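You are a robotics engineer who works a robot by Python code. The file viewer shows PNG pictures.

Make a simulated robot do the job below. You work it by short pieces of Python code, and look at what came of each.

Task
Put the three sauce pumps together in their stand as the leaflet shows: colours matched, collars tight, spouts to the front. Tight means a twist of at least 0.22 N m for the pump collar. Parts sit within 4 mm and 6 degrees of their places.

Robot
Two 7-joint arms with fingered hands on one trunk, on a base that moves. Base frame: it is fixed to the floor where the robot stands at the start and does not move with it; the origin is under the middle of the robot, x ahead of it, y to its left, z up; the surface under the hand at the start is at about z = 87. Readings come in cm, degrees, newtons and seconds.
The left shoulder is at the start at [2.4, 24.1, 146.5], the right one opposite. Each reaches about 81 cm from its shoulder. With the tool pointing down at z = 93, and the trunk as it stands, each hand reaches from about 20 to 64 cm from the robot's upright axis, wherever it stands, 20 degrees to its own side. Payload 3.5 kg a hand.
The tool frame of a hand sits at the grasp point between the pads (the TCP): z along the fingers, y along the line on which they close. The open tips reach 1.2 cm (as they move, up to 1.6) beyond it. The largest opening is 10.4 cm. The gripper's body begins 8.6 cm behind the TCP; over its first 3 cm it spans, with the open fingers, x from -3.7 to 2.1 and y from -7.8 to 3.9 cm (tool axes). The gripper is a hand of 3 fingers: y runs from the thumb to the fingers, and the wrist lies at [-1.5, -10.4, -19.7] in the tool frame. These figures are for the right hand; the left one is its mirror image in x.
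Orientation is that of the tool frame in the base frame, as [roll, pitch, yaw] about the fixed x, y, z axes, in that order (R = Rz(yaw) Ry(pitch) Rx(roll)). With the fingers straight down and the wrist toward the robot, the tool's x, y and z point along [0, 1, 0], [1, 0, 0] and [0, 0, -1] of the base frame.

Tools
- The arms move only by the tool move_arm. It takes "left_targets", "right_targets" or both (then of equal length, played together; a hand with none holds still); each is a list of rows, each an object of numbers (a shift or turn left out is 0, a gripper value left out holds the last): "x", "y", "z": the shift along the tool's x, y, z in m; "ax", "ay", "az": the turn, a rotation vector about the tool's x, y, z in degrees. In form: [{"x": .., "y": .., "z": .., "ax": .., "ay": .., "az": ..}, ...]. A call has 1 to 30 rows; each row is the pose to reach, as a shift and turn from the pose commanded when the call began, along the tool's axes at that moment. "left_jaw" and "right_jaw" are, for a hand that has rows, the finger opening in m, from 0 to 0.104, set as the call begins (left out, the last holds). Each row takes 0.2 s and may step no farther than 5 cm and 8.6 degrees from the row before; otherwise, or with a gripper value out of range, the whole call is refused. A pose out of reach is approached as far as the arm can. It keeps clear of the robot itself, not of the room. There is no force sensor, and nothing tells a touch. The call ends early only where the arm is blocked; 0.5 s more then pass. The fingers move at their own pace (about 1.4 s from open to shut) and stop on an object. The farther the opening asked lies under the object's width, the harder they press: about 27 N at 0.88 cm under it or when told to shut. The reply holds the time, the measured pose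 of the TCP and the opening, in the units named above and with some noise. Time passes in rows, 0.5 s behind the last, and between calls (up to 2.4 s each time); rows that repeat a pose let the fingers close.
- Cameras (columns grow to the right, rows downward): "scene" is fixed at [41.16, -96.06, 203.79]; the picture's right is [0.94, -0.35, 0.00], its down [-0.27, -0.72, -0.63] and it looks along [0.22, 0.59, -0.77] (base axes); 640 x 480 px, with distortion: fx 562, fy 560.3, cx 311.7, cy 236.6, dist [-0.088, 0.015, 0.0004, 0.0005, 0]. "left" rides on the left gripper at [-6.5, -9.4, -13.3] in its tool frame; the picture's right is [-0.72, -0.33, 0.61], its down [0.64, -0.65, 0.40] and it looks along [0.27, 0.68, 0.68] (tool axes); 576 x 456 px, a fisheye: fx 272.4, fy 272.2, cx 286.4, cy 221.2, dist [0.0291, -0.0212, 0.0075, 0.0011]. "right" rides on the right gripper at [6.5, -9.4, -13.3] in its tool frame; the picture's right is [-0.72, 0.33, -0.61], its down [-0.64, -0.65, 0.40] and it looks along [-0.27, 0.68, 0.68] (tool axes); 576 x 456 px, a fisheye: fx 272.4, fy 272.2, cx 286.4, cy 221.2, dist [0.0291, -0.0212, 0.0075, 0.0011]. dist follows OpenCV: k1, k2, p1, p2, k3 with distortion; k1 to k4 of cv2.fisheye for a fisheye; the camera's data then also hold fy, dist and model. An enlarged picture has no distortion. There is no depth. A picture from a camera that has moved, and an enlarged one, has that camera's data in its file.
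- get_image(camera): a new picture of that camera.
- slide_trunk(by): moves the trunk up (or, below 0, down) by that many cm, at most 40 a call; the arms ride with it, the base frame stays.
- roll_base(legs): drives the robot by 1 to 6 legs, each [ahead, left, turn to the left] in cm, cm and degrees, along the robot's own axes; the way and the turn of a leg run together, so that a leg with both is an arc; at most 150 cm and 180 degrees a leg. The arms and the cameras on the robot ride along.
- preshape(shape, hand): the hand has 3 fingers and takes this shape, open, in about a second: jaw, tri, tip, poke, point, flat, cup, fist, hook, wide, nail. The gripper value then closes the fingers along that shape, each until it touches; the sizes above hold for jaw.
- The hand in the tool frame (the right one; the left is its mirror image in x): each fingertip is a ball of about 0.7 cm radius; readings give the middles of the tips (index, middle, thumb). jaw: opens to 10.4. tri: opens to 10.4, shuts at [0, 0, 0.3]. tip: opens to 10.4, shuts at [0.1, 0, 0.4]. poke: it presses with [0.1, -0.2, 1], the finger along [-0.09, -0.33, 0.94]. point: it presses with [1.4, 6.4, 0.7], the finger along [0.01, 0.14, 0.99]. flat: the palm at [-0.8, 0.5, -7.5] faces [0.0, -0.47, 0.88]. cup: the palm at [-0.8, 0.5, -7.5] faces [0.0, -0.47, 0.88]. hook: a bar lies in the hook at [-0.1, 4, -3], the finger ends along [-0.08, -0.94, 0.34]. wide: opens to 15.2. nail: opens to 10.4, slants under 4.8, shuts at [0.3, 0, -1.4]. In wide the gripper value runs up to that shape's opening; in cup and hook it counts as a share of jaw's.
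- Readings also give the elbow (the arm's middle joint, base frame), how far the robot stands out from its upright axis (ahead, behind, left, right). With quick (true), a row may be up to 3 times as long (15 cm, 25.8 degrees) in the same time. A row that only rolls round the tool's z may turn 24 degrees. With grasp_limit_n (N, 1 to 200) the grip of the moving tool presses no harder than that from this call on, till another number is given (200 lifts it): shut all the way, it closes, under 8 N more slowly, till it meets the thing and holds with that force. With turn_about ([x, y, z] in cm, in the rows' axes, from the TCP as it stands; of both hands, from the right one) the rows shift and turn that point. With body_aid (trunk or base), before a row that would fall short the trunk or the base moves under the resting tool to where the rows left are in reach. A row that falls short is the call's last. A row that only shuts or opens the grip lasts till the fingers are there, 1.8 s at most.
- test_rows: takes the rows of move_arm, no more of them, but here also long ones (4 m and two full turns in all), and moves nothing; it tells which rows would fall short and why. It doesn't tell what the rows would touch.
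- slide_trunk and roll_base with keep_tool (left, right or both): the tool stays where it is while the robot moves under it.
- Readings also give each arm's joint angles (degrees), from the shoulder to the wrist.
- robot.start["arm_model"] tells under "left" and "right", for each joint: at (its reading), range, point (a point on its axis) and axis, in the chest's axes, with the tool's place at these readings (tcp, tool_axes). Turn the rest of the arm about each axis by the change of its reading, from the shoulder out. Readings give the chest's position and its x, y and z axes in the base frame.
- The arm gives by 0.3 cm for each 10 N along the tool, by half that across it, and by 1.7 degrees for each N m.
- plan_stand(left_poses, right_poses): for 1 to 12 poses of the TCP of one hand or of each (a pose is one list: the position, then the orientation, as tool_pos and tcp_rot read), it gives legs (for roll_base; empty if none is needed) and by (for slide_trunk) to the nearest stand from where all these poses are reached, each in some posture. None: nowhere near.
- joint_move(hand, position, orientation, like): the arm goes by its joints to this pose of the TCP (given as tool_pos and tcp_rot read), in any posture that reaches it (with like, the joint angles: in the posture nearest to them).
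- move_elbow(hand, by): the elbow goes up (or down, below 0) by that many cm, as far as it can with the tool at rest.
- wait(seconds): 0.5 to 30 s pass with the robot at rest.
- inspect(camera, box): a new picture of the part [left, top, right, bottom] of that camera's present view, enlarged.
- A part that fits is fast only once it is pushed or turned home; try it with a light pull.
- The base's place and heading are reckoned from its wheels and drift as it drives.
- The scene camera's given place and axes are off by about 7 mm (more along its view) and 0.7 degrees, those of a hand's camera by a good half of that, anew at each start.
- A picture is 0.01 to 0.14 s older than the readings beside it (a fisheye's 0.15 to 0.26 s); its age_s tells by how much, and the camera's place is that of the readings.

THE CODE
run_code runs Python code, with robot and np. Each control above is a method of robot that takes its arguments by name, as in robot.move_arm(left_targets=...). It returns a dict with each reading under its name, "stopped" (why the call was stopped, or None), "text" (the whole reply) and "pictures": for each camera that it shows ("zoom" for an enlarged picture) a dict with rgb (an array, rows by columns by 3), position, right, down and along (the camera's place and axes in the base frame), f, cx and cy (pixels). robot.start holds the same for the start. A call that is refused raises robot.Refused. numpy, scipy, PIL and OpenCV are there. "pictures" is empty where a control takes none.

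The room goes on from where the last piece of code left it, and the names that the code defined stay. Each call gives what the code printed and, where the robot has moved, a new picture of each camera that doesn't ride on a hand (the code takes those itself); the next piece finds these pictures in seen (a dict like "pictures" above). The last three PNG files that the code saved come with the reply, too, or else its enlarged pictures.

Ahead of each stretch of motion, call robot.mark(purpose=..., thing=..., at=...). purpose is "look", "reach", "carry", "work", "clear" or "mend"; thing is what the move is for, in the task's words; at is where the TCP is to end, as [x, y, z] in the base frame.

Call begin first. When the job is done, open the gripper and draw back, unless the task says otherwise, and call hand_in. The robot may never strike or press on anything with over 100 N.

Request:
begin()

```text
The code runs in /workdir/runs/start0.
time: 0.0
left_tool_pos: [39.28, 11.62, 120.49]
left_tcp_rot: [-180.0, 0.0, 90.0]
left_grip_width: 10.37
left_shape: jaw
left_fingertips: [[-0.59, 5.77, 0.26], [1.18, 5.83, 0.36], [-0.04, -5.95, 0.26]]
left_joint angles: [22.6, 7.8, -30.3, 131.1, -1.1, -114.2, 30.7]
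left_elbow: [15.76, 26.75, 119.7]
right_tool_pos: [48.53, -23.42, 121.04]
right_tcp_rot: [180.0, 0.0, 89.9]
right_grip_width: 10.36
right_shape: jaw
right_fingertips: [[0.61, 5.81, 0.36], [-1.08, 5.91, 0.45], [0.02, -5.91, 0.26]]
right_joint angles: [28.7, 17.7, -11.5, 114.7, 15.6, -101.6, 17.8]
right_elbow: [18.21, -32.8, 122.2]
trunk travel left (down, up): [-55.9, 19.5]
robot x, y, heading: [0.16, -0.06, 0.0]
stands out: [56.1, 24.0, 33.6, 39.0]
chest position: [0.3, -0.03, 146.5]
chest axes: [[0.9999, 0.0, -0.0104], [0.0, 1.0, 0.0], [0.0104, 0.0, 0.9999]]
at 0 s; pictures: scene
```

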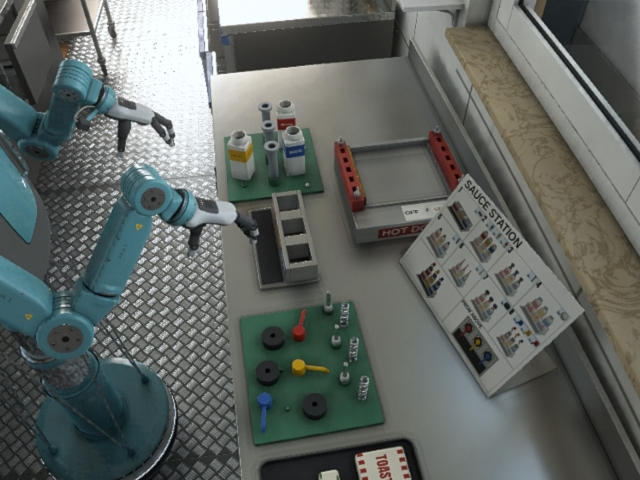

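```python
print(robot.start.keys())
print(robot.start['arm_model'])
from PIL import Image
def save(p,name):
    Image.fromarray(np.asarray(p['rgb']).astype(np.uint8)).save(name)
r=robot.inspect(camera='scene',box=[390,165,600,405]); save(r['pictures']['zoom'],'a.png'); print({k:v for k,v in r['pictures']['zoom'].items() if k!='rgb'}, r['pictures']['zoom']['rgb'].shape)
r=robot.inspect(camera='scene',box=[230,280,400,450]); save(r['pictures']['zoom'],'b.png')
r=robot.inspect(camera='scene',box=[200,90,360,300]); save(r['pictures']['zoom'],'c.png')
print(r['text'])
```

```text
dict_keys(['stopped', 'text', 'time', 'left_tool_pos', 'left_tcp_rot', 'left_grip_width', 'left_shape', 'left_fingertips', 'left_joint angles', 'left_elbow', 'right_tool_pos', 'right_tcp_rot', 'right_grip_width', 'right_shape', 'right_fingertips', 'right_joint angles', 'right_elbow', 'trunk travel left (down, up)', 'robot x, y, heading', 'stands out', 'chest position', 'chest axes', 'pictures', 'arm_model'])
{'left': {'at': [22.58, 7.82, -30.26, 131.09, -1.07, -114.23, 30.71], 'range': [[-66.0, 170.0], [-23.0, 147.0], [-147.0, 147.0], [2.0, 144.0], [-164.0, 164.0], [-115.0, 115.0], [-172.0, 172.0]], 'point': [[2.0, 17.35, 0.0], [2.0, 24.05, 0.0], [5.44, 25.28, -8.28], [15.84, 26.72, -26.82], [21.52, 21.92, -21.13], [28.54, 13.11, -5.92], [31.9, 13.11, -10.28]], 'axis': [[0.0, -1.0, 0.0], [0.9233, 0.0, 0.384], [-0.3804, -0.136, 0.9148], [-0.4202, -0.8557, -0.302], [-0.3708, 0.4657, -0.8035], [-0.4046, -0.8598, -0.3115], [-0.61, 0.0, 0.7924]], 'slides': [False, False, False, False, False, False, False], 'tcp': [39.19, 11.6, -25.54], 'tool_axes': [[0.0, 1.0, 0.0], [0.9999, 0.0, 0.0103], [0.0103, 0.0, -0.9999]]}, 'right': {'at': [28.7, 17.69, -11.5, 114.68, 15.6, -101.59, 17.8], 'range': [[-66.0, 170.0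], [-23.0, 147.0], [-147.0, 147.0], [2.0, 144.0], [-164.0, 164.0], [-115.0, 115.0], [-172.0, 172.0]], 'point': [[2.0, -17.35, 0.0], [2.0, -24.05, 0.0], [6.14, -26.8, -7.56], [18.35, -32.67, -24.0], [26.1, -30.57, -19.2], [37.77, -24.9, -5.41], [41.13, -24.9, -9.77]], 'axis': [[0.0, -1.0, 0.0], [-0.8771, 0.0, -0.4802], [0.4575, -0.3038, -0.8357], [0.0319, -0.9336, 0.3569], [0.6164, 0.2995, 0.7283], [0.2423, -0.9521, 0.1865], [0.6101, 0.0001, -0.7923]], 'slides': [False, False, False, False, False, False, False], 'tcp': [48.42, -23.39, -25.02], 'tool_axes': [[-0.0001, 1.0, 0.0], [0.9999, 0.0001, 0.0105], [0.0105, 0.0, -0.9999]]}}
{'position': array([ 41.16, -96.06, 203.79]), 'right': array([ 0.9361, -0.3519,  0.    ]), 'down': array([-0.2718, -0.7232, -0.6349]), 'along': array([ 0.2234,  0.5943, -0.7726]), 'f': 1088.9, 'cx': -32.6, 'cy': 142.6, 'age_s': 0.02} (480, 640, 3)
2.26 times; it has an f, cx and cy of its own
at 0 s; pictures: a.png, b.png, c.png
```

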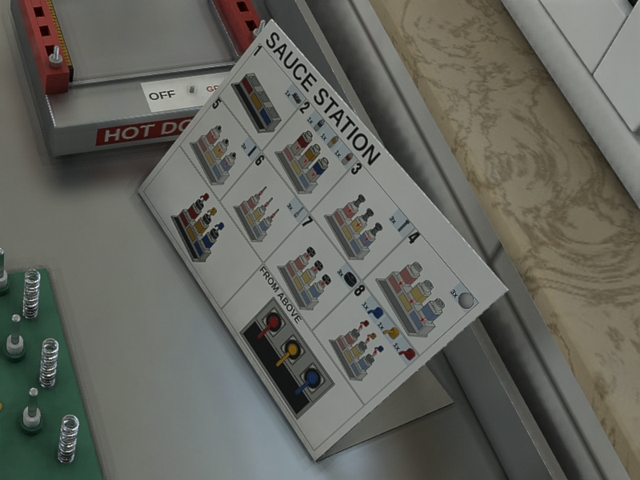

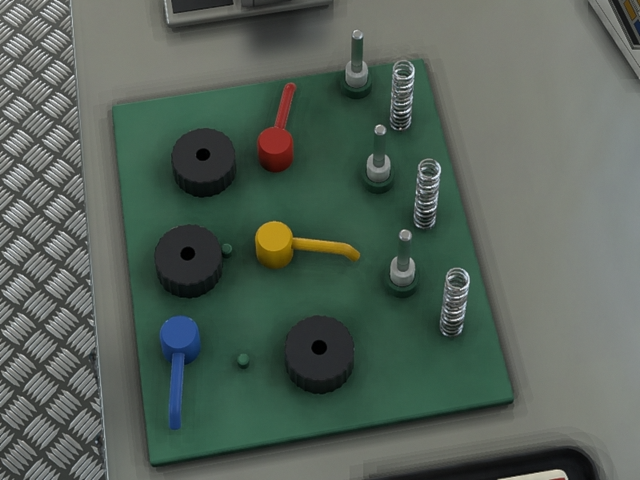

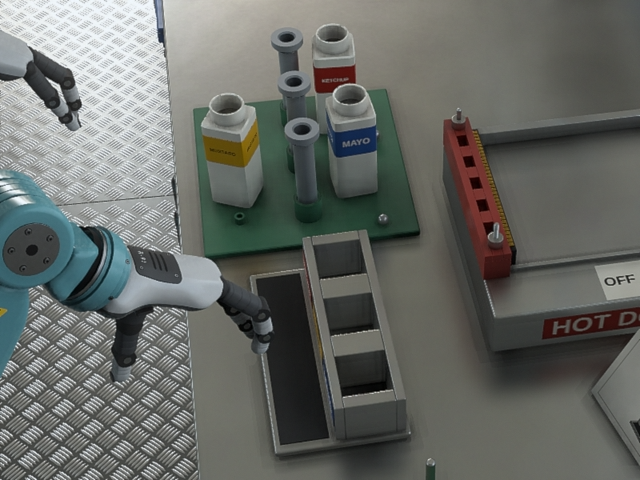

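```python
import cv2
def zoom(cam,box,name=None):
    r=robot.inspect(camera=cam,box=box); p=r['pictures']['zoom']
    if name: save(p,name)
    return p
zs=[zoom('scene',[420,170,520,270],'a.png'),zoom('scene',[470,220,590,340],'b.png'),zoom('scene',[440,270,560,390],'c.png')]
```

```text
at 0 s; pictures: a.png, b.png, c.png
```

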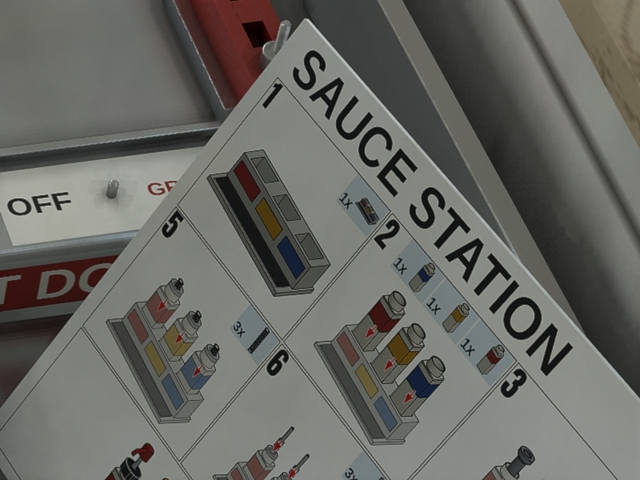

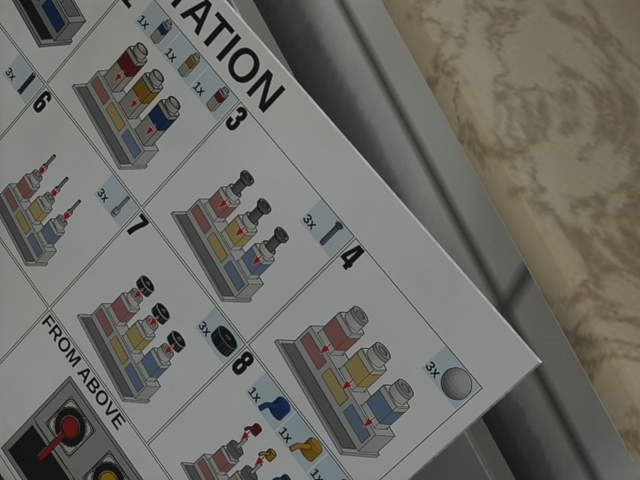

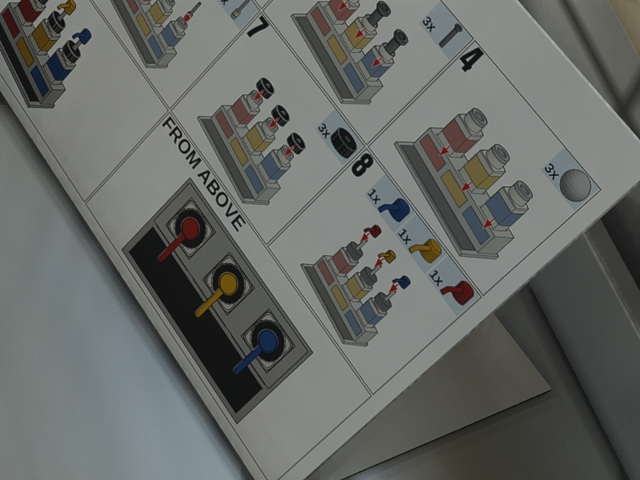

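```python
for c in ['left','right']:
    r=robot.get_image(camera=c); p=r['pictures'][c]; save(p,c+'.png'); print({k:v for k,v in p.items() if k!='rgb'})
print({k:v for k,v in robot.start['pictures']['scene'].items() if k!='rgb'})
```

```text
{'position': array([ 29.91,   5.04, 133.94]), 'right': array([-0.326 , -0.7192, -0.6135]), 'down': array([-0.6529,  0.6407, -0.4042]), 'along': array([ 0.6837,  0.2688, -0.6784]), 'f': 272.4, 'cx': 286.4, 'cy': 221.2, 'fy': 272.2, 'dist': array([ 0.0291, -0.0212,  0.0075,  0.0011]), 'model': 'fisheye', 'age_s': 0.183}
{'position': array([ 39.16, -16.76, 134.21]), 'right': array([ 0.3251, -0.7193,  0.6139]), 'down': array([-0.6527, -0.6405, -0.4048]), 'along': array([ 0.6844, -0.2691, -0.6777]), 'f': 272.4, 'cx': 286.4, 'cy': 221.2, 'fy': 272.2, 'dist': array([ 0.0291, -0.0212,  0.0075,  0.0011]), 'model': 'fisheye', 'age_s': 0.215}
{'position': array([ 41.16, -96.06, 203.79]), 'right': array([ 0.9361, -0.3519,  0.    ]), 'down': array([-0.2718, -0.7232, -0.6349]), 'along': array([ 0.2234,  0.5943, -0.7726]), 'f': 562.0, 'cx': 311.7, 'cy': 236.6, 'fy': 560.3, 'dist': array([-0.088 ,  0.015 ,  0.0004,  0.0005,  0.    ]), 'model': 'radial', 'age_s': 0.02}
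at 0 s; pictures: left.png, right.png
```

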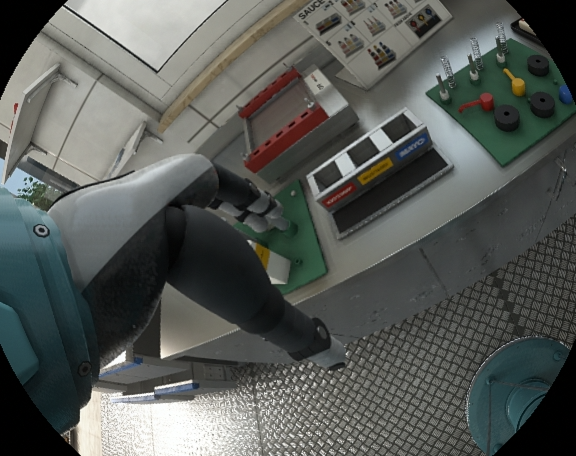

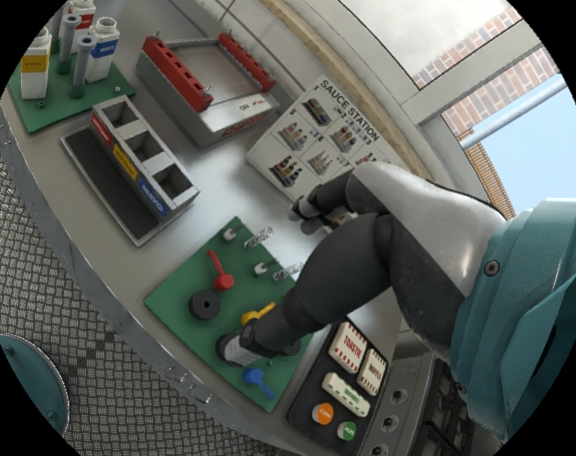

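```python
zs=[zoom('scene',[220,115,330,205],'a.png'),zoom('scene',[245,340,345,440],'b.png'),zoom('scene',[300,285,390,410],'c.png')]
```

```text
at 0 s; pictures: a.png, b.png, c.png
```

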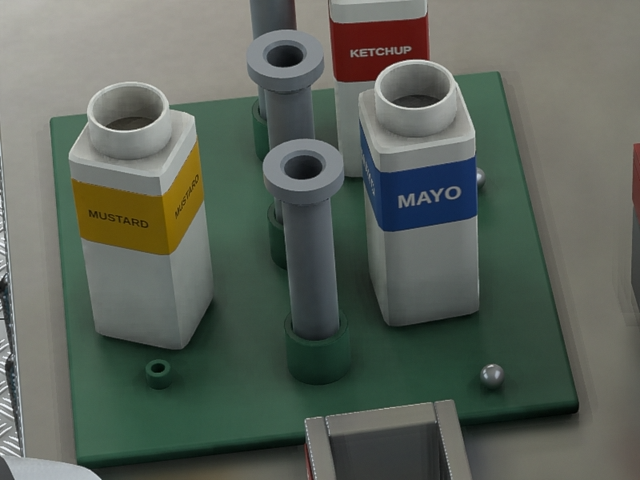

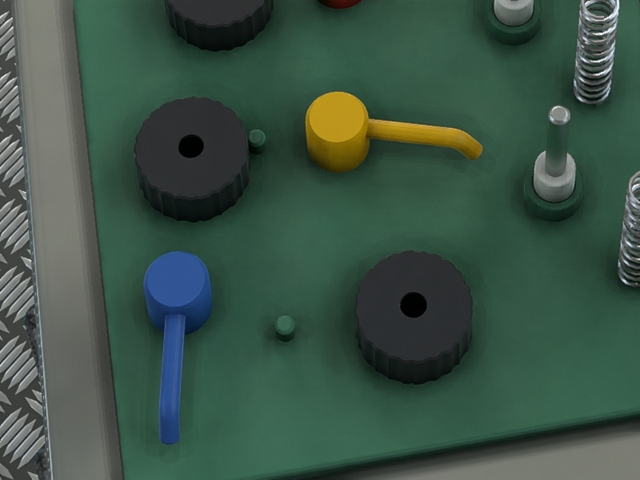

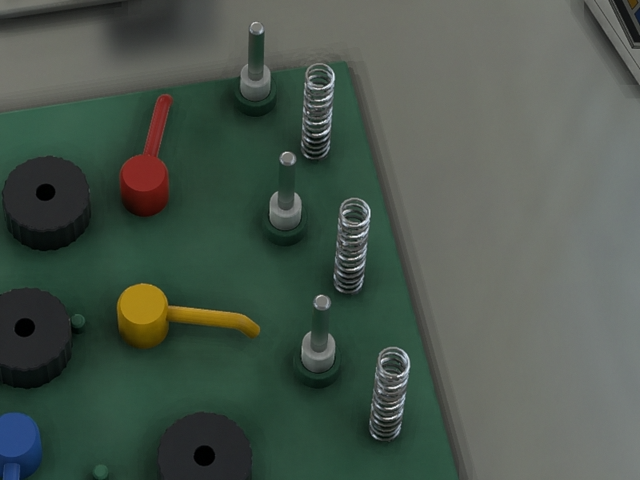

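```python
zs=[zoom('right',[0,0,150,140],'a.png'),zoom('left',[420,10,576,170],'b.png'),zoom('left',[220,160,340,300],'c.png')]
```

```text
at 0 s; pictures: a.png, b.png, c.png
```

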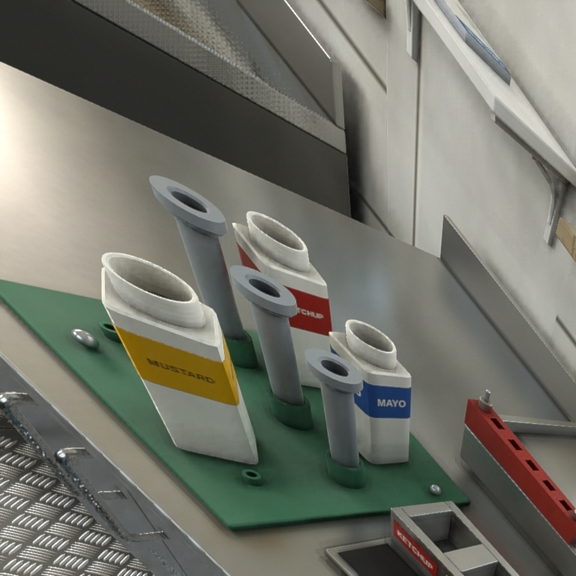

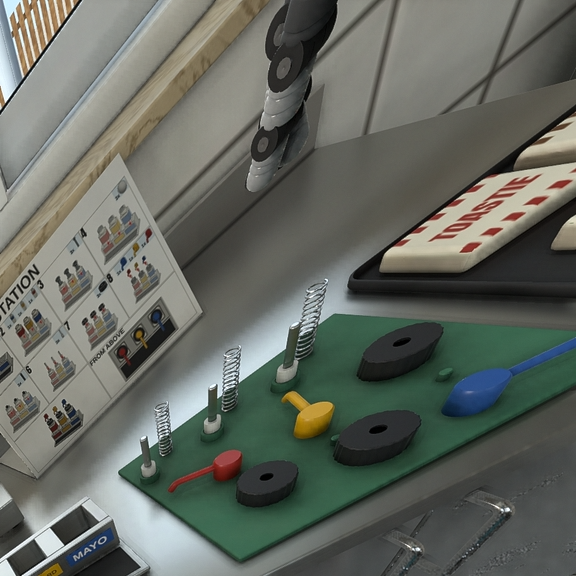

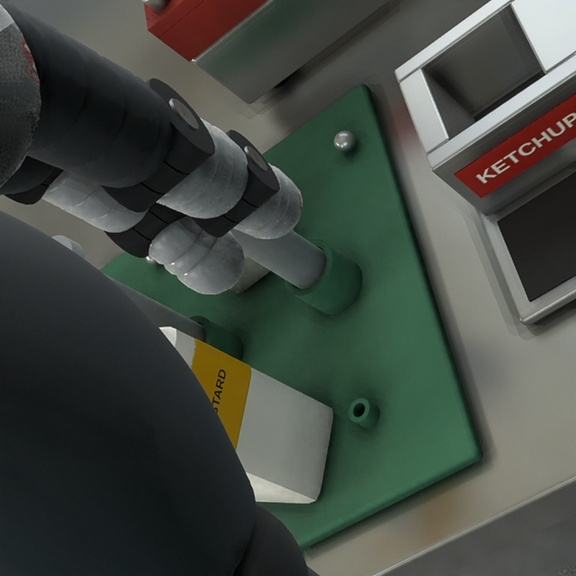

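```python
from scipy.spatial.transform import Rotation as Rot
from scipy.optimize import least_squares
import pickle
np.set_printoptions(precision=2,suppress=True,linewidth=160)
def camR(p): return np.array([p['right'],p['down'],p['along']],float).T
def ray(p,uv):
    u,v=uv
    m=p.get('model')
    fx=p['f']; fy=p.get('fy',fx)
    K=np.array([[fx,0,p['cx']],[0,fy,p['cy']],[0,0,1.]])
    pt=np.array([[[u,v]]],float)
    if m=='fisheye':
        x=(u-p['cx'])/fx; y=(v-p['cy'])/fy; td=np.hypot(x,y); t=td; k=p['dist']
        for i in range(20):
            t=td/(1+k[0]*t**2+k[1]*t**4+k[2]*t**6+k[3]*t**8)
        d=np.array([np.sin(t)*x/max(td,1e-9),np.sin(t)*y/max(td,1e-9),np.cos(t)])
    elif m=='radial':
        q=cv2.undistortPoints(pt,K,np.array(p['dist'],float))[0,0]; d=np.array([q[0],q[1],1])
    else: d=np.array([(u-p['cx'])/fx,(v-p['cy'])/fy,1])
    d=camR(p)@d
    return np.array(p['position'],float),d/np.linalg.norm(d)
def proj(p,X):
    X=np.asarray(X,float); one=X.ndim==1; X=np.atleast_2d(X)
    c=(X-p['position'])@camR(p)
    m=p.get('model'); fx=p['f']; fy=p.get('fy',fx)
    if m=='fisheye':
        r=np.hypot(c[:,0],c[:,1]); t=np.arctan2(r,c[:,2]); k=p['dist']
        td=t*(1+k[0]*t**2+k[1]*t**4+k[2]*t**6+k[3]*t**8)
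        x=td*c[:,0]/r; y=td*c[:,1]/r
    else:
        x=c[:,0]/c[:,2]; y=c[:,1]/c[:,2]
        if m=='radial':
            k1,k2,p1,p2,k3=p['dist']; r2=x*x+y*y; s=1+k1*r2+k2*r2**2+k3*r2**3
            x,y=x*s+2*p1*x*y+p2*(r2+2*x*x), y*s+p1*(r2+2*y*y)+2*p2*x*y
    o=np.stack([fx*x+p['cx'],fy*y+p['cy']],1)
    return o[0] if one else o
def onz(p,uv,z):
    o,d=ray(p,uv); return o+d*(z-o[2])/d[2]
def tri(*obs):
    A=np.zeros((3,3));b=np.zeros(3);rs=[ray(p,uv) for p,uv in obs]
    for o,d in rs:
        M=np.eye(3)-np.outer(d,d);A+=M;b+=M@o
    X=np.linalg.solve(A,b)
    return X,np.array([np.linalg.norm(np.cross(X-o,d)) for o,d in rs])
S0=robot.start['pictures']['scene']
L0=robot.get_image(camera='left')['pictures']['left']; R0=robot.get_image(camera='right')['pictures']['right']
sS=zoom('scene',[240,185,330,295],'a.png'); sL=zoom('left',[300,95,460,245],'b.png'); sR=zoom('right',[55,90,205,250],'c.png')
for p in (sS,sL,sR): print({k:v for k,v in p.items() if k!='rgb'},p['rgb'].shape)
```

```text
{'position': array([ 41.16, -96.06, 203.79]), 'right': array([ 0.94, -0.35,  0.  ]), 'down': array([-0.27, -0.72, -0.63]), 'along': array([ 0.22,  0.59, -0.77]), 'f': 2438.2, 'cx': 436.1, 'cy': 225.0, 'age_s': 0.02} (480, 640, 3)
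{'position': array([ 29.91,   5.04, 133.94]), 'right': array([-0.33, -0.72, -0.61]), 'down': array([-0.65,  0.64, -0.4 ]), 'along': array([ 0.68,  0.27, -0.68]), 'f': 769.8, 'cx': -38.6, 'cy': 472.6, 'age_s': 0.183} (576, 576, 3)
{'position': array([ 39.16, -16.76, 134.21]), 'right': array([ 0.33, -0.72,  0.61]), 'down': array([-0.65, -0.64, -0.4 ]), 'along': array([ 0.68, -0.27, -0.68]), 'f': 614.0, 'cx': 765.2, 'cy': 462.2, 'age_s': 0.215} (576, 576, 3)
at 0 s; pictures: a.png, b.png, c.png
```

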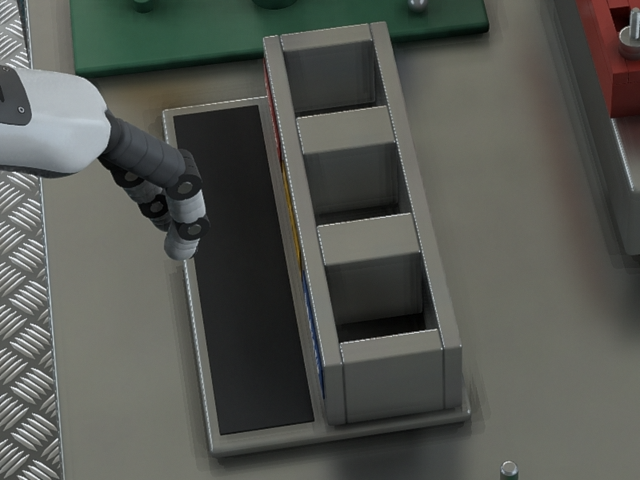

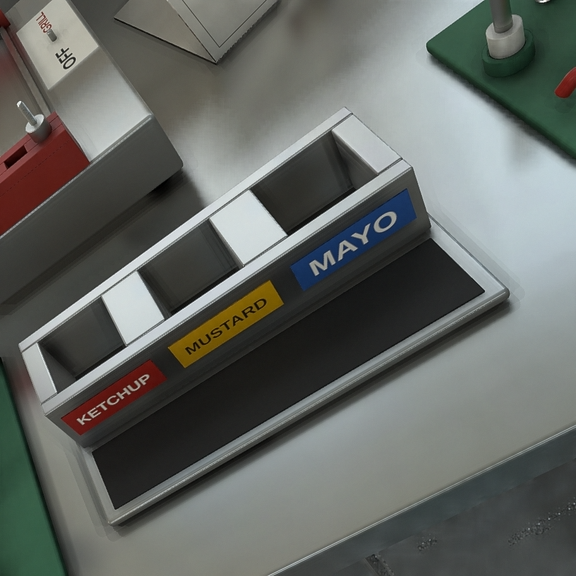

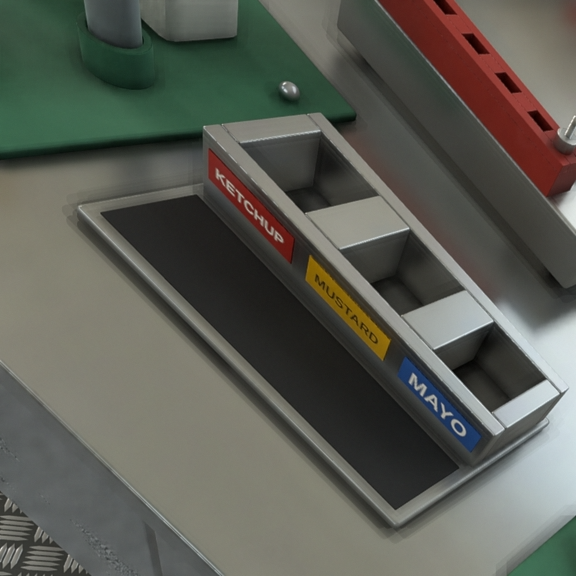

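```python
P={'fk':[(263,38),(42,403),(204,127)],'bk':[(385,22),(19,343),(320,113)],'fm':[(324,366),(413,167),(493,436)],'bm':[(461,345),(346,107),(569,390)],
'dk':[(173,116),(113,509),(100,211)],'dm':[(219,435),(486,291),(393,509)],
'k1':[(297,117),(125,345),(304,212)],'k2':[(387,106),(102,296),(380,195)],'m1':[(326,265),(287,235),(433,350)],'m2':[(421,253),(251,188),(494,321)]}
for k,v in P.items():
    print(k,*tri((sS,v[0]),(sL,v[1]),(sR,v[2])),'| LR',*tri((sL,v[1]),(sR,v[2])),'| SL',*tri((sS,v[0]),(sL,v[1])))
zA=zoom('scene',[215,90,335,210],'a.png'); zB=zoom('scene',[235,280,395,450],'b.png'); zC=zoom('right',[140,205,320,415],'c.png')
```

```text
fk [70.06 12.33 91.55] [2.89 1.79 1.53] | LR [68.64 12.35 94.66] [0.51 0.51] | SL [70.46 11.79 90.87] [2.26 2.26]
bk [78.1  11.28 90.99] [2.8  1.52 1.5 ] | LR [76.81 11.52 93.59] [0.27 0.27] | SL [78.33 10.75 90.33] [2.11 2.11]
fm [ 65.47 -14.54  90.53] [1.91 1.23 1.4 ] | LR [ 63.67 -13.39  94.27] [0.17 0.17] | SL [ 65.42 -15.41  90.54] [1.41 1.41]
bm [ 73.4  -16.04  90.72] [1.92 1.24 1.2 ] | LR [ 71.53 -14.91  93.9 ] [0.25 0.25] | SL [ 73.31 -16.78  90.75] [1.48 1.48]
dk [64.18 14.15 84.05] [2.67 1.35 1.67] | LR [63.   13.87 87.69] [0.15 0.15] | SL [64.43 13.64 83.11] [1.92 1.92]
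dm [ 59.19 -12.84  84.16] [1.79 1.2  1.54] | LR [ 57.61 -11.77  88.79] [0.06 0.06] | SL [ 59.16 -13.79  84.15] [1.26 1.26]
k1 [70.19  5.28 90.66] [2.55 1.38 1.54] | LR [68.75  5.49 93.77] [0.23 0.23] | SL [70.38  4.62 90.09] [1.88 1.88]
k2 [75.82  4.09 90.81] [2.59 1.35 1.52] | LR [74.35  4.44 93.65] [0.18 0.18] | SL [75.94  3.44 90.27] [1.91 1.91]
m1 [68.06 -7.17 90.54] [2.16 1.28 1.43] | LR [66.4  -6.46 93.96] [0.21 0.21] | SL [68.09 -7.98 90.33] [1.6 1.6]
m2 [73.7  -8.3  90.72] [2.27 1.27 1.48] | LR [71.76 -7.5  94.09] [0.17 0.17] | SL [73.68 -9.12 90.52] [1.66 1.66]
at 0 s; pictures: a.png, b.png, c.png
```

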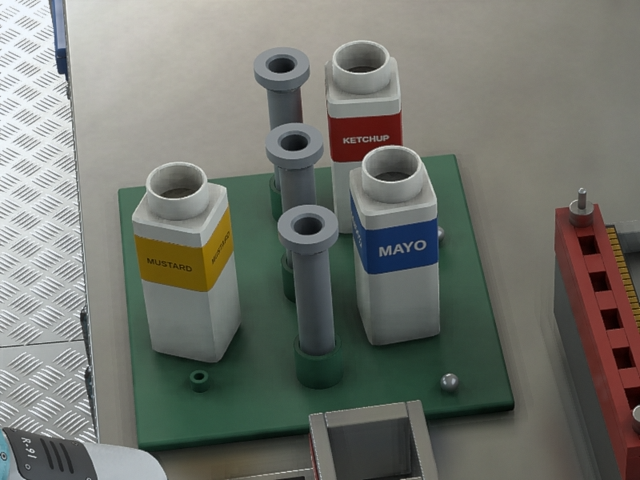

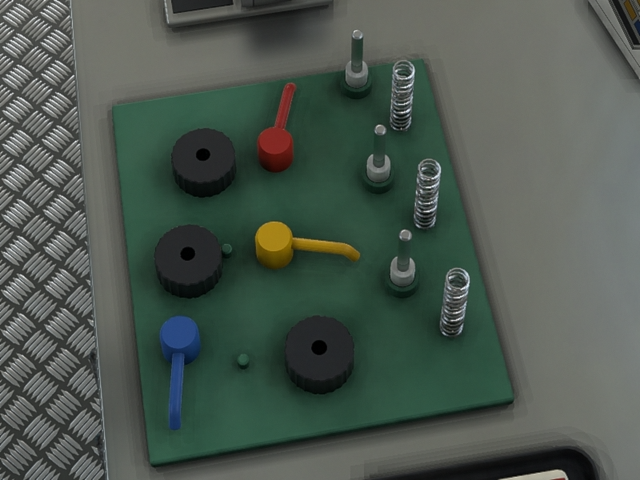

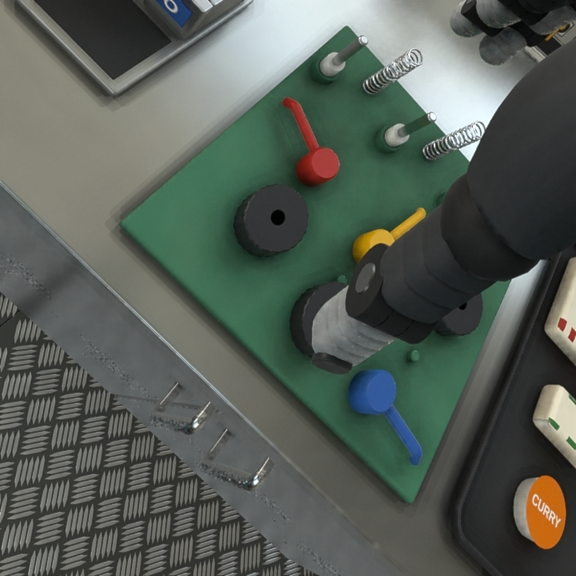

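```python
from PIL import ImageDraw
def poseR(rpy): return Rot.from_euler('xyz',rpy,degrees=True).as_matrix()
def tips(st,h): return np.array(st[h+'_tool_pos'])+np.array(st[h+'_fingertips'])@poseR(st[h+'_tcp_rot']).T
st=robot.start
def mark(p,pts,name,r=4,scale=1):
    im=Image.fromarray(np.asarray(p['rgb']).astype(np.uint8)); d=ImageDraw.Draw(im)
    for i,X in enumerate(pts):
        u,v=proj(p,X); d.ellipse([u-r,v-r,u+r,v+r],outline=(255,0,0)); d.text((u+5,v+3),str(i),fill=(255,255,0))
    im.save(name)
tL=tips(st,'left'); tR=tips(st,'right')
f1=zoom('scene',[105,100,185,165]); mark(f1,tL,'a.png')
f2=zoom('scene',[180,195,270,262]); mark(f2,tR,'b.png')
print(proj(f1,tL),proj(f2,tR))
print(proj(L0,tL),proj(R0,tR),proj(L0,tR),proj(R0,tL))
```

```text
[[468.39 204.78]
 [460.21 173.74]
 [ 96.02 278.69]] [[453.22 162.25]
 [473.97 206.36]
 [ 43.14 288.54]]
[[275.74 214.73]
 [260.74 229.02]
 [334.31 359.69]] [[299.09 214.14]
 [313.59 227.5 ]
 [242.42 359.98]] [[461.67 -25.3 ]
 [468.51 -29.54]
 [555.78 -12.84]] [[ -50.22   19.5 ]
 [ -54.57   12.7 ]
 [-197.53   85.08]]
at 0 s; pictures: a.png, b.png
```

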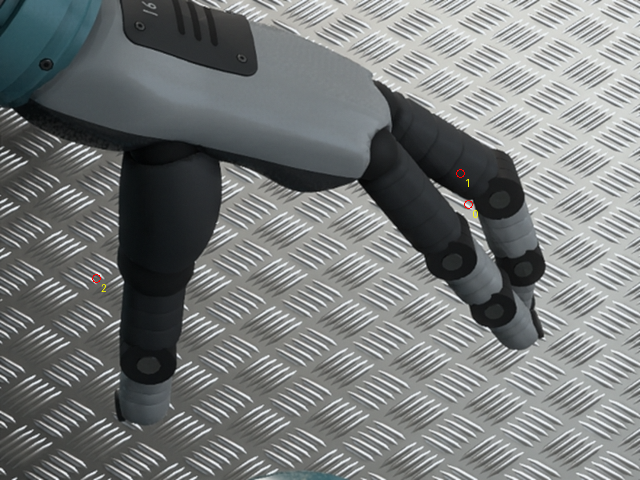

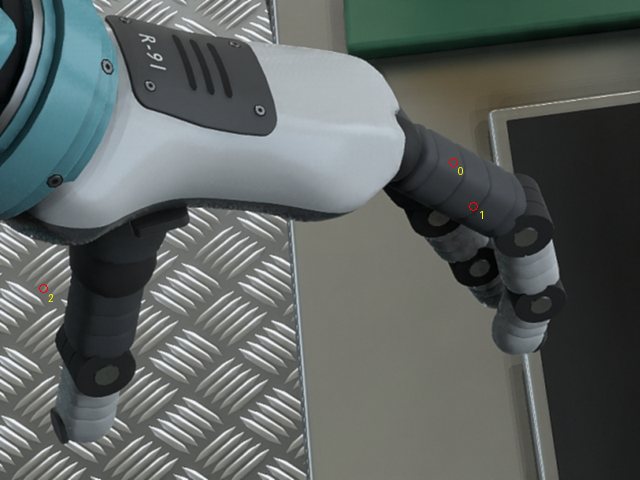

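```python
g1=zoom('left',[235,180,315,260]); mark(g1,tL,'a.png')
g2=zoom('left',[295,315,375,395]); mark(g2,tL,'b.png')
g3=zoom('right',[270,175,350,255]); mark(g3,tR,'c.png')
print(proj(g1,tL),proj(g2,tL),proj(g3,tR),g1['f'],g2['f'],g3['f'])
```

```text
[[ 294.8   251.01]
 [ 188.29  352.31]
 [ 742.86 1374.69]] [[ -66.64 -540.56]
 [-144.95 -466.09]
 [ 262.8   285.63]] [[ 206.06  283.11]
 [ 308.45  377.23]
 [-222.67 1404.82]] 1925.7 1415.9 1913.7
at 0 s; pictures: a.png, b.png, c.png
```

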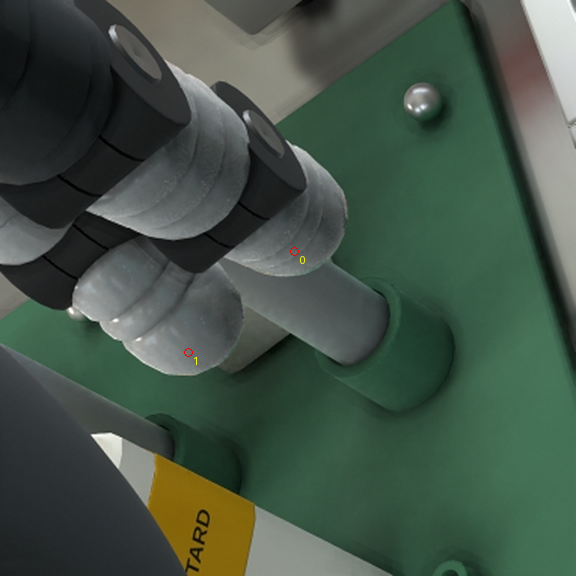

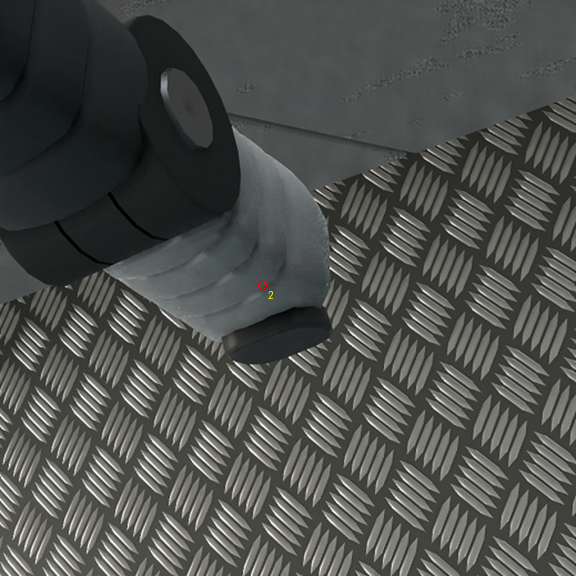

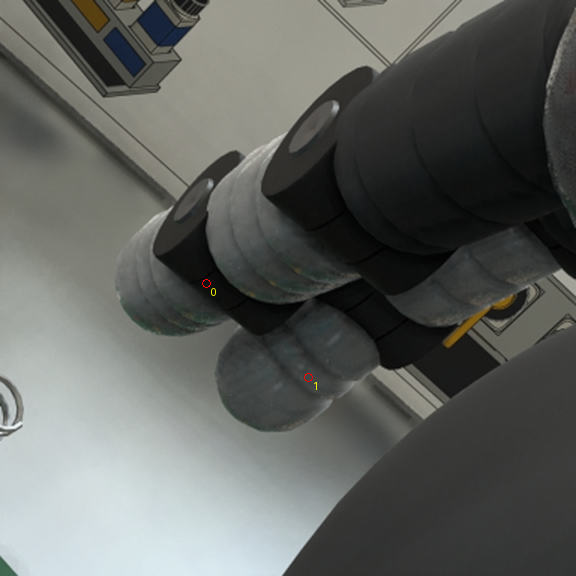

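```python
g4=zoom('right',[205,315,285,395]); mark(g4,tR,'a.png')
zD=zoom('right',[0,0,125,110],'b.png')
zE=zoom('left',[425,15,576,165],'c.png')
print(proj(g4,tR))
```

```text
[[ 613.02 -549.4 ]
 [ 689.66 -478.95]
 [ 292.09  290.26]]
at 0 s; pictures: a.png, b.png, c.png
```

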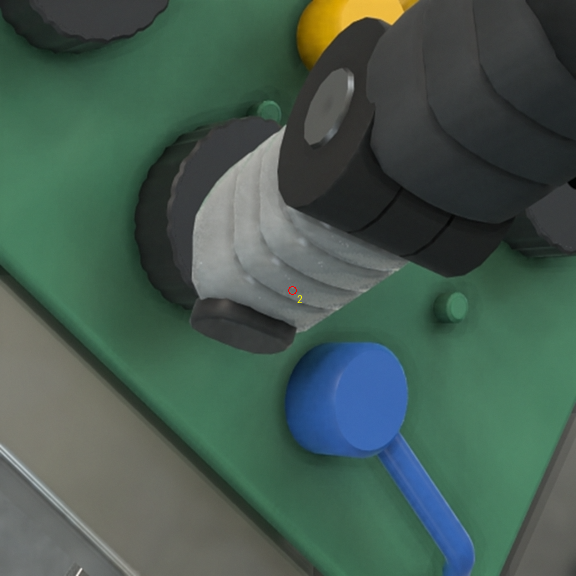

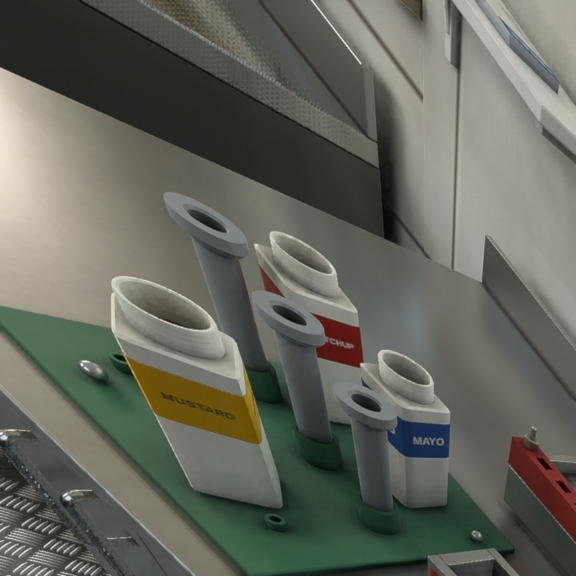

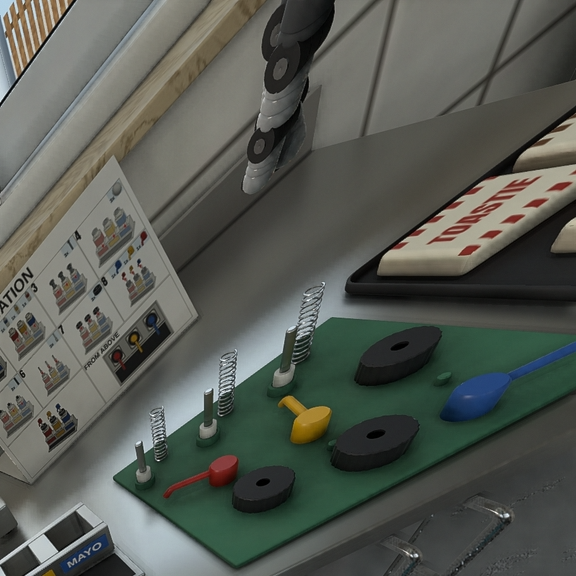

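```python
def corr(p,dc,dn=None):
    q=dict(p); Rm=camR(p); pos=np.array(p['position'],float)
    pos=pos+Rm@dc[:3]; Rm=Rm@Rot.from_rotvec(np.radians(dc[3:6])).as_matrix()
    if dn is not None:
        pos=pos+dn[:3]; Rm=Rot.from_rotvec(np.radians(dn[3:6])).as_matrix()@Rm
    q['position']=pos;q['right'],q['down'],q['along']=Rm.T
    return q
OBS=[]  # (cam, stop, pic, name, uv, sigma_px)
def ob(cam,stop,p,d,s=2.0):
    q={k:v for k,v in p.items() if k!='rgb'}
    for k,uv in d.items(): OBS.append((cam,stop,q,k,np.array(uv,float),s))
for k,v in P.items():
    ob('scene','S0',sS,{k:v[0]}); ob('left','L0',sL,{k:v[1]}); ob('right','R0',sR,{k:v[2]})
ob('scene','S0',zB,dict(cA=(203,154),cB=(188,254),cC=(319,347),p1=(357,34),p2=(380,129),p3=(405,234),s1=(404,69),s2=(430,168),s3=(458,277),hr=(275,142),hy=(273,238),hb=(179,333),ma=(112,105),mb=(425,59),mc=(151,461),md=(512,400)),1.5)
ob('right','R0',zC,dict(cA=(278,217),p1=(362,40),p2=(431,116),s1=(413,57),s2=(476,129),hr=(323,164),hb=(378,390),ma=(121,224),mb=(347,26),mc=(411,500)),1.5)
ob('left','L0',zE,dict(cA=(263,482),cB=(375,434),cC=(400,345),p1=(139,443),p2=(209,391),p3=(292,329),s1=(157,411),s2=(229,354),s3=(315,288),hr=(225,464),hy=(314,418),hb=(482,389),ma=(237,563),mb=(113,477),md=(333,318)),2)
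ob('scene','S0',zA,dict(t1=(308,225),t2=(294,143),t3=(281,65),By=(177,180),Bb=(393,164),Br=(361,57),b1=(450,383),ring=(198,375)),1.5)
ob('right','R0',zD,dict(t1=(365,403),t2=(289,314),t3=(206,220),By=(163,304),Bb=(405,368),Br=(302,253),b1=(476,536),ring=(275,518)),2.5)
ob('left','L0',g1,dict(b1=(423,101)),2)
KN={'tL0':tL[0],'tL1':tL[1],'tL2':tL[2],'tR0':tR[0],'tR1':tR[1],'tR2':tR[2]}
ob('scene','S0',f1,dict(tL0=(517,329),tL2=(143,402)),5); ob('scene','S0',f2,dict(tR1=(519,329),tR2=(87,417)),5)
ob('left','L0',g1,dict(tL0=(285,213),tL1=(180,313)),9); ob('left','L0',g2,dict(tL2=(258,255)),15)
ob('right','R0',g3,dict(tR0=(177,274),tR1=(278,370)),9); ob('right','R0',g4,dict(tR2=(266,275)),15)
def BA(OBS,KN,same=[],verbose=True,prior=None):
    cams=['scene','left','right']; stops=sorted({o[1] for o in OBS if o[0]!='scene'}); names=sorted({o[3] for o in OBS if o[3] not in KN})
    X0=[]
    for n in names:
        oo=[(o[2],o[4]) for o in OBS if o[3]==n]; X0.append(tri(*oo)[0] if len(oo)>1 else onz(*oo[0],90))
    x0=np.r_[np.zeros(18+6*len(stops)),np.ravel(X0)]
    def un(x):
        return {c:x[6*i:6*i+6] for i,c in enumerate(cams)},{s:x[18+6*i:24+6*i] for i,s in enumerate(stops)},dict(zip(names,x[18+6*len(stops):].reshape(-1,3)))
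    def res(x):
        C,N,X=un(x); XX={**X,**KN}; r=[];cache={}
        for cam,stop,p,n,uv,s in OBS:
            if id(p) not in cache: cache[id(p)]=corr(p,C[cam],N.get(stop))
            r+=list((proj(cache[id(p)],XX[n])-uv)/s)
        r+=list(C['scene']/np.array([.7,.7,1.2,1,1,1]))
        for c in cams[1:]: r+=list(C[c]/np.array([.35,.35,.5,.45,.45,.45]))
        for s in stops: r+=list(N[s]/np.array([.07,.07,.07,.12,.12,.12]))
        for g,sg in same:
            z=np.array([XX[n][2] for n in g]); r+=list((z-z.mean())/sg)
        return np.array(r)
    sol=least_squares(res,x0,loss='soft_l1',f_scale=2)
    C,N,X=un(sol.x)
    if verbose:
        print('cost',sol.cost,len(sol.fun)); print(C)
        for i,o in enumerate(OBS):
            e=sol.fun[2*i:2*i+2]
            if np.hypot(*e)>2: print('  big',o[0],o[1],o[3],e*o[5])
    return C,N,X
same=[(['fk','bk','fm','bm','k1','k2','m1','m2'],.05),(['dk','dm'],.03),(['cA','cB','cC'],.03),(['p1','p2','p3'],.03),(['s1','s2','s3'],.05),(['hr','hy','hb'],.03),(['ma','mb','mc','md'],.05),(['t1','t2','t3'],.03),(['By','Bb','Br'],.03)]
C,N,X=BA(OBS,KN,same)
for k,v in X.items(): print(k,v)
```

```text
cost 23.540701205632807 258
{'scene': array([-0.48, -0.56,  0.59,  1.48, -0.42,  0.05]), 'left': array([ 0.04,  0.39,  0.11,  0.01,  0.14, -0.08]), 'right': array([ 0.27,  0.06, -0.71,  0.14,  0.03, -0.1 ])}
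  big left L0 fk [2.5  8.85]
Bb [ 79.93  26.75 102.61]
Br [ 81.89  39.77 102.61]
By [ 64.84  30.55 102.61]
b1 [80.9  17.88 88.37]
bk [76.43 11.67 93.77]
bm [ 71.6  -14.77  93.77]
cA [ 55.52 -28.17  90.22]
cB [ 51.62 -36.38  90.21]
cC [ 58.67 -47.41  90.22]
dk [62.43 13.86 88.11]
dm [ 57.67 -11.76  88.12]
fk [68.77 13.03 93.79]
fm [ 63.84 -13.36  93.77]
hb [ 48.94 -42.53  90.18]
hr [ 61.51 -29.17  90.18]
hy [ 58.4  -37.48  90.18]
k1 [68.51  5.7  93.77]
k2 [74.05  4.61 93.77]
m1 [66.35 -6.3  93.77]
m2 [71.89 -7.37 93.77]
ma [ 49.83 -19.22  87.66]
mb [ 77.39 -24.27  87.64]
mc [ 44.21 -50.33  87.65]
md [ 71.39 -55.46  87.64]
p1 [ 70.55 -24.83  95.69]
p2 [ 68.89 -34.17  95.69]
p3 [ 67.18 -43.5   95.69]
ring [63.35 24.51 89.23]
s1 [ 72.71 -29.77  96.17]
s2 [ 71.04 -39.11  96.17]
s3 [ 69.35 -48.48  96.19]
t1 [ 72.27  22.99 102.13]
t2 [ 74.14  32.23 102.13]
t3 [ 76.07  41.61 102.13]
at 0 s; pictures: none, as the robot has not moved
```

```python
def cz(cam,Xc,half,name=None,pic=None):
    # zoom about a 3D point
    p=pic if pic is not None else (S0 if cam=='scene' else robot.get_image(camera=cam)['pictures'][cam])
    u,v=proj(corr(p,C[cam]),Xc); H,W=p['rgb'].shape[:2]
    hv=half*(0.75 if cam=='scene' else 1)
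    box=[max(0,u-half),max(0,v-hv),min(W,u+half),min(H,v+hv)]
    z=zoom(cam,[int(round(b)) for b in box],name); return z
def scale(p,cam,Xc):
    q=corr(p,C[cam]); return ((np.array(Xc)-q['position'])@q['along'])/q['f']
a=cz('scene',X['t1']+[3,0,-5],50,'a.png'); b=cz('scene',X['p2']+[1,-4,-3],50,'b.png'); c=cz('scene',X['hy']+[-3,-2,0],53,'c.png')
print(scale(a,'scene',X['t1']),scale(a,'scene',X['Bb']),scale(a,'scene',X['b1']),scale(b,'scene',X['p2']),scale(b,'scene',X['p2']-[0,0,6]),scale(c,'scene',X['hy']))
```

```text
0.04403341641331905 0.04506305191798414 0.04661736586871151 0.03545239664010667 0.036734840503201305 0.03796913520430454
at 0 s; pictures: a.png, b.png, c.png
```

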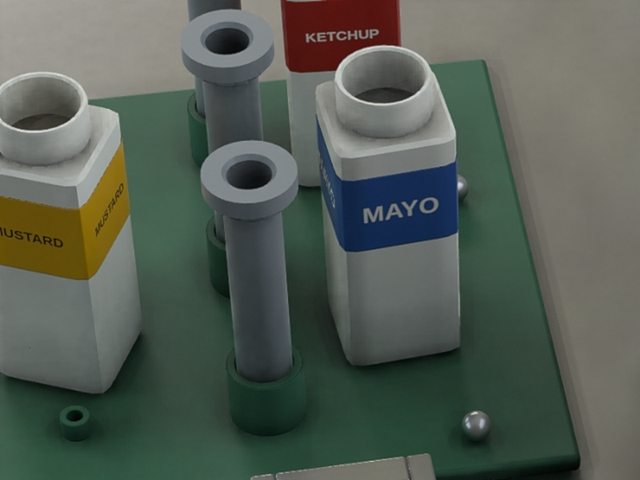

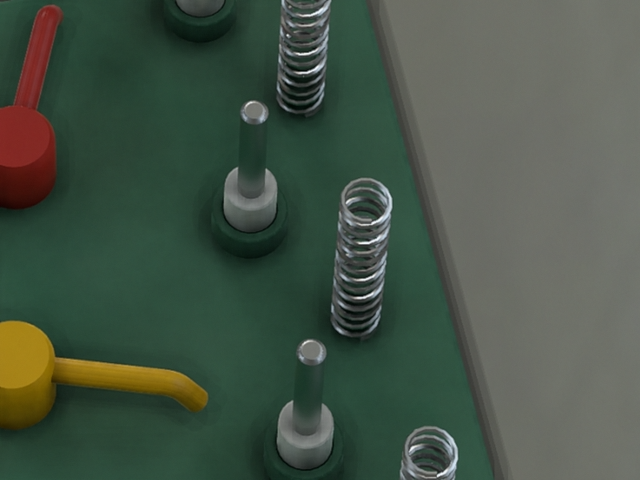

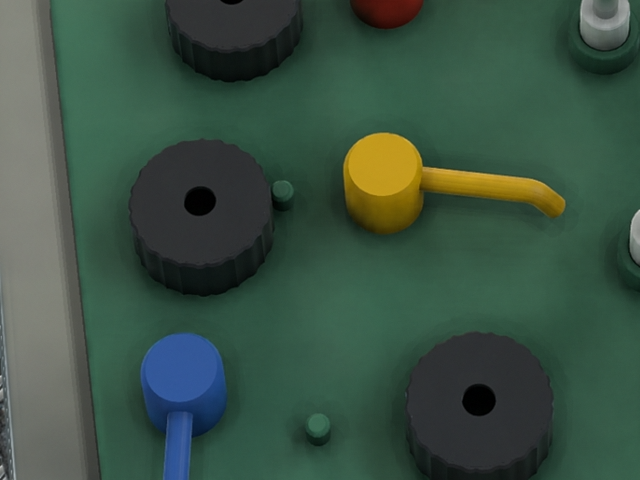

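```python
AM=robot.start['arm_model']
def rv(a,t):
    a=np.array(a,float);a/=np.linalg.norm(a);K=np.array([[0,-a[2],a[1]],[a[2],0,-a[0]],[-a[1],a[0],0]])
    return np.eye(3)+np.sin(t)*K+(1-np.cos(t))*K@K
def fk(h,q,full=False):
    m=AM[h];R=np.eye(3);t=np.zeros(3);pts=[];axs=[]
    for i in range(7):
        p=np.array(m['point'][i]); pts.append(R@p+t); axs.append(R@np.array(m['axis'][i]))
        Ri=rv(m['axis'][i],np.radians(q[i]-m['at'][i])); t=t+R@(p-Ri@p); R=R@Ri
    o=(R@np.array(m['tcp'])+t, R@np.array(m['tool_axes']).T)
    return o+(pts,axs) if full else o
def Rd(psi): return poseR([180,0,90+psi])
def ik(h,p,R,q0=None,w=0.002):
    m=AM[h];lo,hi=np.array(m['range']).T;q0=np.array(m['at'] if q0 is None else q0,float)
    def f(q):
        pp,RR=fk(h,q); return np.r_[pp-p,Rot.from_matrix(RR@R.T).as_rotvec()*20,w*(q-q0)]
    def J(q):
        pp,RR,pts,axs=fk(h,q,True)
        return np.vstack([np.array([np.r_[np.cross(a,pp-c),20*a] for a,c in zip(axs,pts)]).T*np.pi/180,w*np.eye(7)])
    s=least_squares(f,np.clip(q0,lo+3.1,hi-3.1),J,bounds=(lo+3,hi-3),max_nfev=60)
    return s.x,np.linalg.norm(s.fun[:6])
def yawrange(h,p):
    q,e=ik(h,p,Rd(0)); q00=q; out=[]
    if e>.2: return None
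    for sg in (-1,1):
        q=q00; last=0
        for a in range(15,241,15):
            q,e=ik(h,p,Rd(sg*a),q)
            if e>.2: break
            last=sg*a
        out.append(last)
    return out
nn=np.array([.9832,-.1825,0]);uu=np.array([.1825,.9832,0])
pk={'r':np.array([71.8,8.0,0]),'y':np.array([70.16,-.85,0]),'b':np.array([68.52,-9.7,0])}
for (bn,bu,bz) in [(22,10,146.5),(22,10,138),(22,10,130)]:
    print(bn,bu,bz)
    def loc(p): return np.array([p@nn-bn,p@uu-bu,p[2]-bz])
    for h,L in [('left',[('Br',X['Br']-[0,0,4]),('t3',X['t3']),('b1',X['b1']),('b2',np.array([84.5,33,88.5])),('pb',pk['b']+[0,0,100]),('pbH',pk['b']+[0,0,120]),('prH',pk['r']+[0,0,120])]),('right',[('s3',X['s3']),('hb',X['hb']),('hy',X['hy']),('hr',X['hr']),('cC',X['cC']),('pr',pk['r']+[0,0,104]),('py',pk['y']+[0,0,104]),('pb',pk['b']+[0,0,104]),('prH',pk['r']+[0,0,114])])]:
        print(' ',h,[(n,yawrange(h,loc(p))) for n,p in L])
```

```text
22 10 146.5
  left [('Br', [-30, 90]), ('t3', [-75, 135]), ('b1', [-15, 30]), ('b2', None), ('pb', [-90, 30]), ('pbH', [-120, 45]), ('prH', [-195, 45])]
  right [('s3', [-60, 0]), ('hb', [-180, 90]), ('hy', [-120, 75]), ('hr', [-105, 90]), ('cC', [-105, 30]), ('pr', [-15, 90]), ('py', [-60, 105]), ('pb', [-90, 120]), ('prH', [-30, 105])]
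22 10 138
  left [('Br', [-60, 120]), ('t3', [-105, 165]), ('b1', [-60, 75]), ('b2', [-30, 75]), ('pb', [-105, 45]), ('pbH', [-120, 0]), ('prH', [-180, 135])]
  right [('s3', [-90, 30]), ('hb', [-225, 180]), ('hy', [-165, 120]), ('hr', [-150, 135]), ('cC', [-135, 60]), ('pr', [-30, 105]), ('py', [-45, 120]), ('pb', [-60, 150]), ('prH', [-30, 120])]
22 10 130
  left [('Br', [-75, 135]), ('t3', [-120, 180]), ('b1', [-75, 90]), ('b2', [-45, 90]), ('pb', [-120, 45]), ('pbH', [-120, 45]), ('prH', [-150, 120])]
  right [('s3', [-105, 45]), ('hb', [-240, 195]), ('hy', [-210, 180]), ('hr', [-120, 195]), ('cC', [-165, 90]), ('pr', [-30, 120]), ('py', [-30, 135]), ('pb', [-30, 165]), ('prH', [-30, 120])]
at 0 s; pictures: none, as the robot has not moved
```

```python
robot.mark(purpose='reach',thing='sauce bottles',at=[64.0,10.0,112.0])
r=robot.roll_base(legs=[[22.7,8.0,-10.5]]); print(r['stopped'])
r=robot.slide_trunk(by=-8.5); print(r['text']); ST=r
L1=robot.get_image(camera='left')['pictures']['left']; R1=robot.get_image(camera='right')['pictures']['right']
save(L1,'left.png'); save(R1,'right.png')
```

```text
None
time: 4.0
left_tool_pos: [64.59, 10.71, 112.07]
left_tcp_rot: [179.9, 0.1, 79.8]
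left_grip_width: 10.37
left_shape: jaw
left_fingertips: [[-0.59, 5.77, 0.26], [1.18, 5.83, 0.36], [-0.04, -5.95, 0.26]]
left_joint angles: [19.4, 1.2, -26.2, 132.6, -8.1, -114.4, 21.9]
left_elbow: [42.45, 26.54, 109.85]
right_tool_pos: [67.38, -25.52, 112.68]
right_tcp_rot: [179.9, -0.1, 79.8]
right_grip_width: 10.36
right_shape: jaw
right_fingertips: [[0.61, 5.81, 0.36], [-1.08, 5.91, 0.45], [0.02, -5.91, 0.26]]
right_joint angles: [29.1, 18.4, -11.6, 116.5, 16.1, -102.4, 18.7]
right_elbow: [36.51, -29.73, 113.42]
trunk travel left (down, up): [-47.4, 28.0]
robot x, y, heading: [23.76, 5.93, -10.1]
stands out: [56.1, 24.0, 30.2, 39.4]
chest position: [24.85, 5.9, 137.92]
chest axes: [[0.9839, -0.1764, -0.0301], [0.1764, 0.9843, -0.0001], [0.0296, -0.0052, 0.9995]]
at 4 s; pictures: scene, left.png, right.png
```

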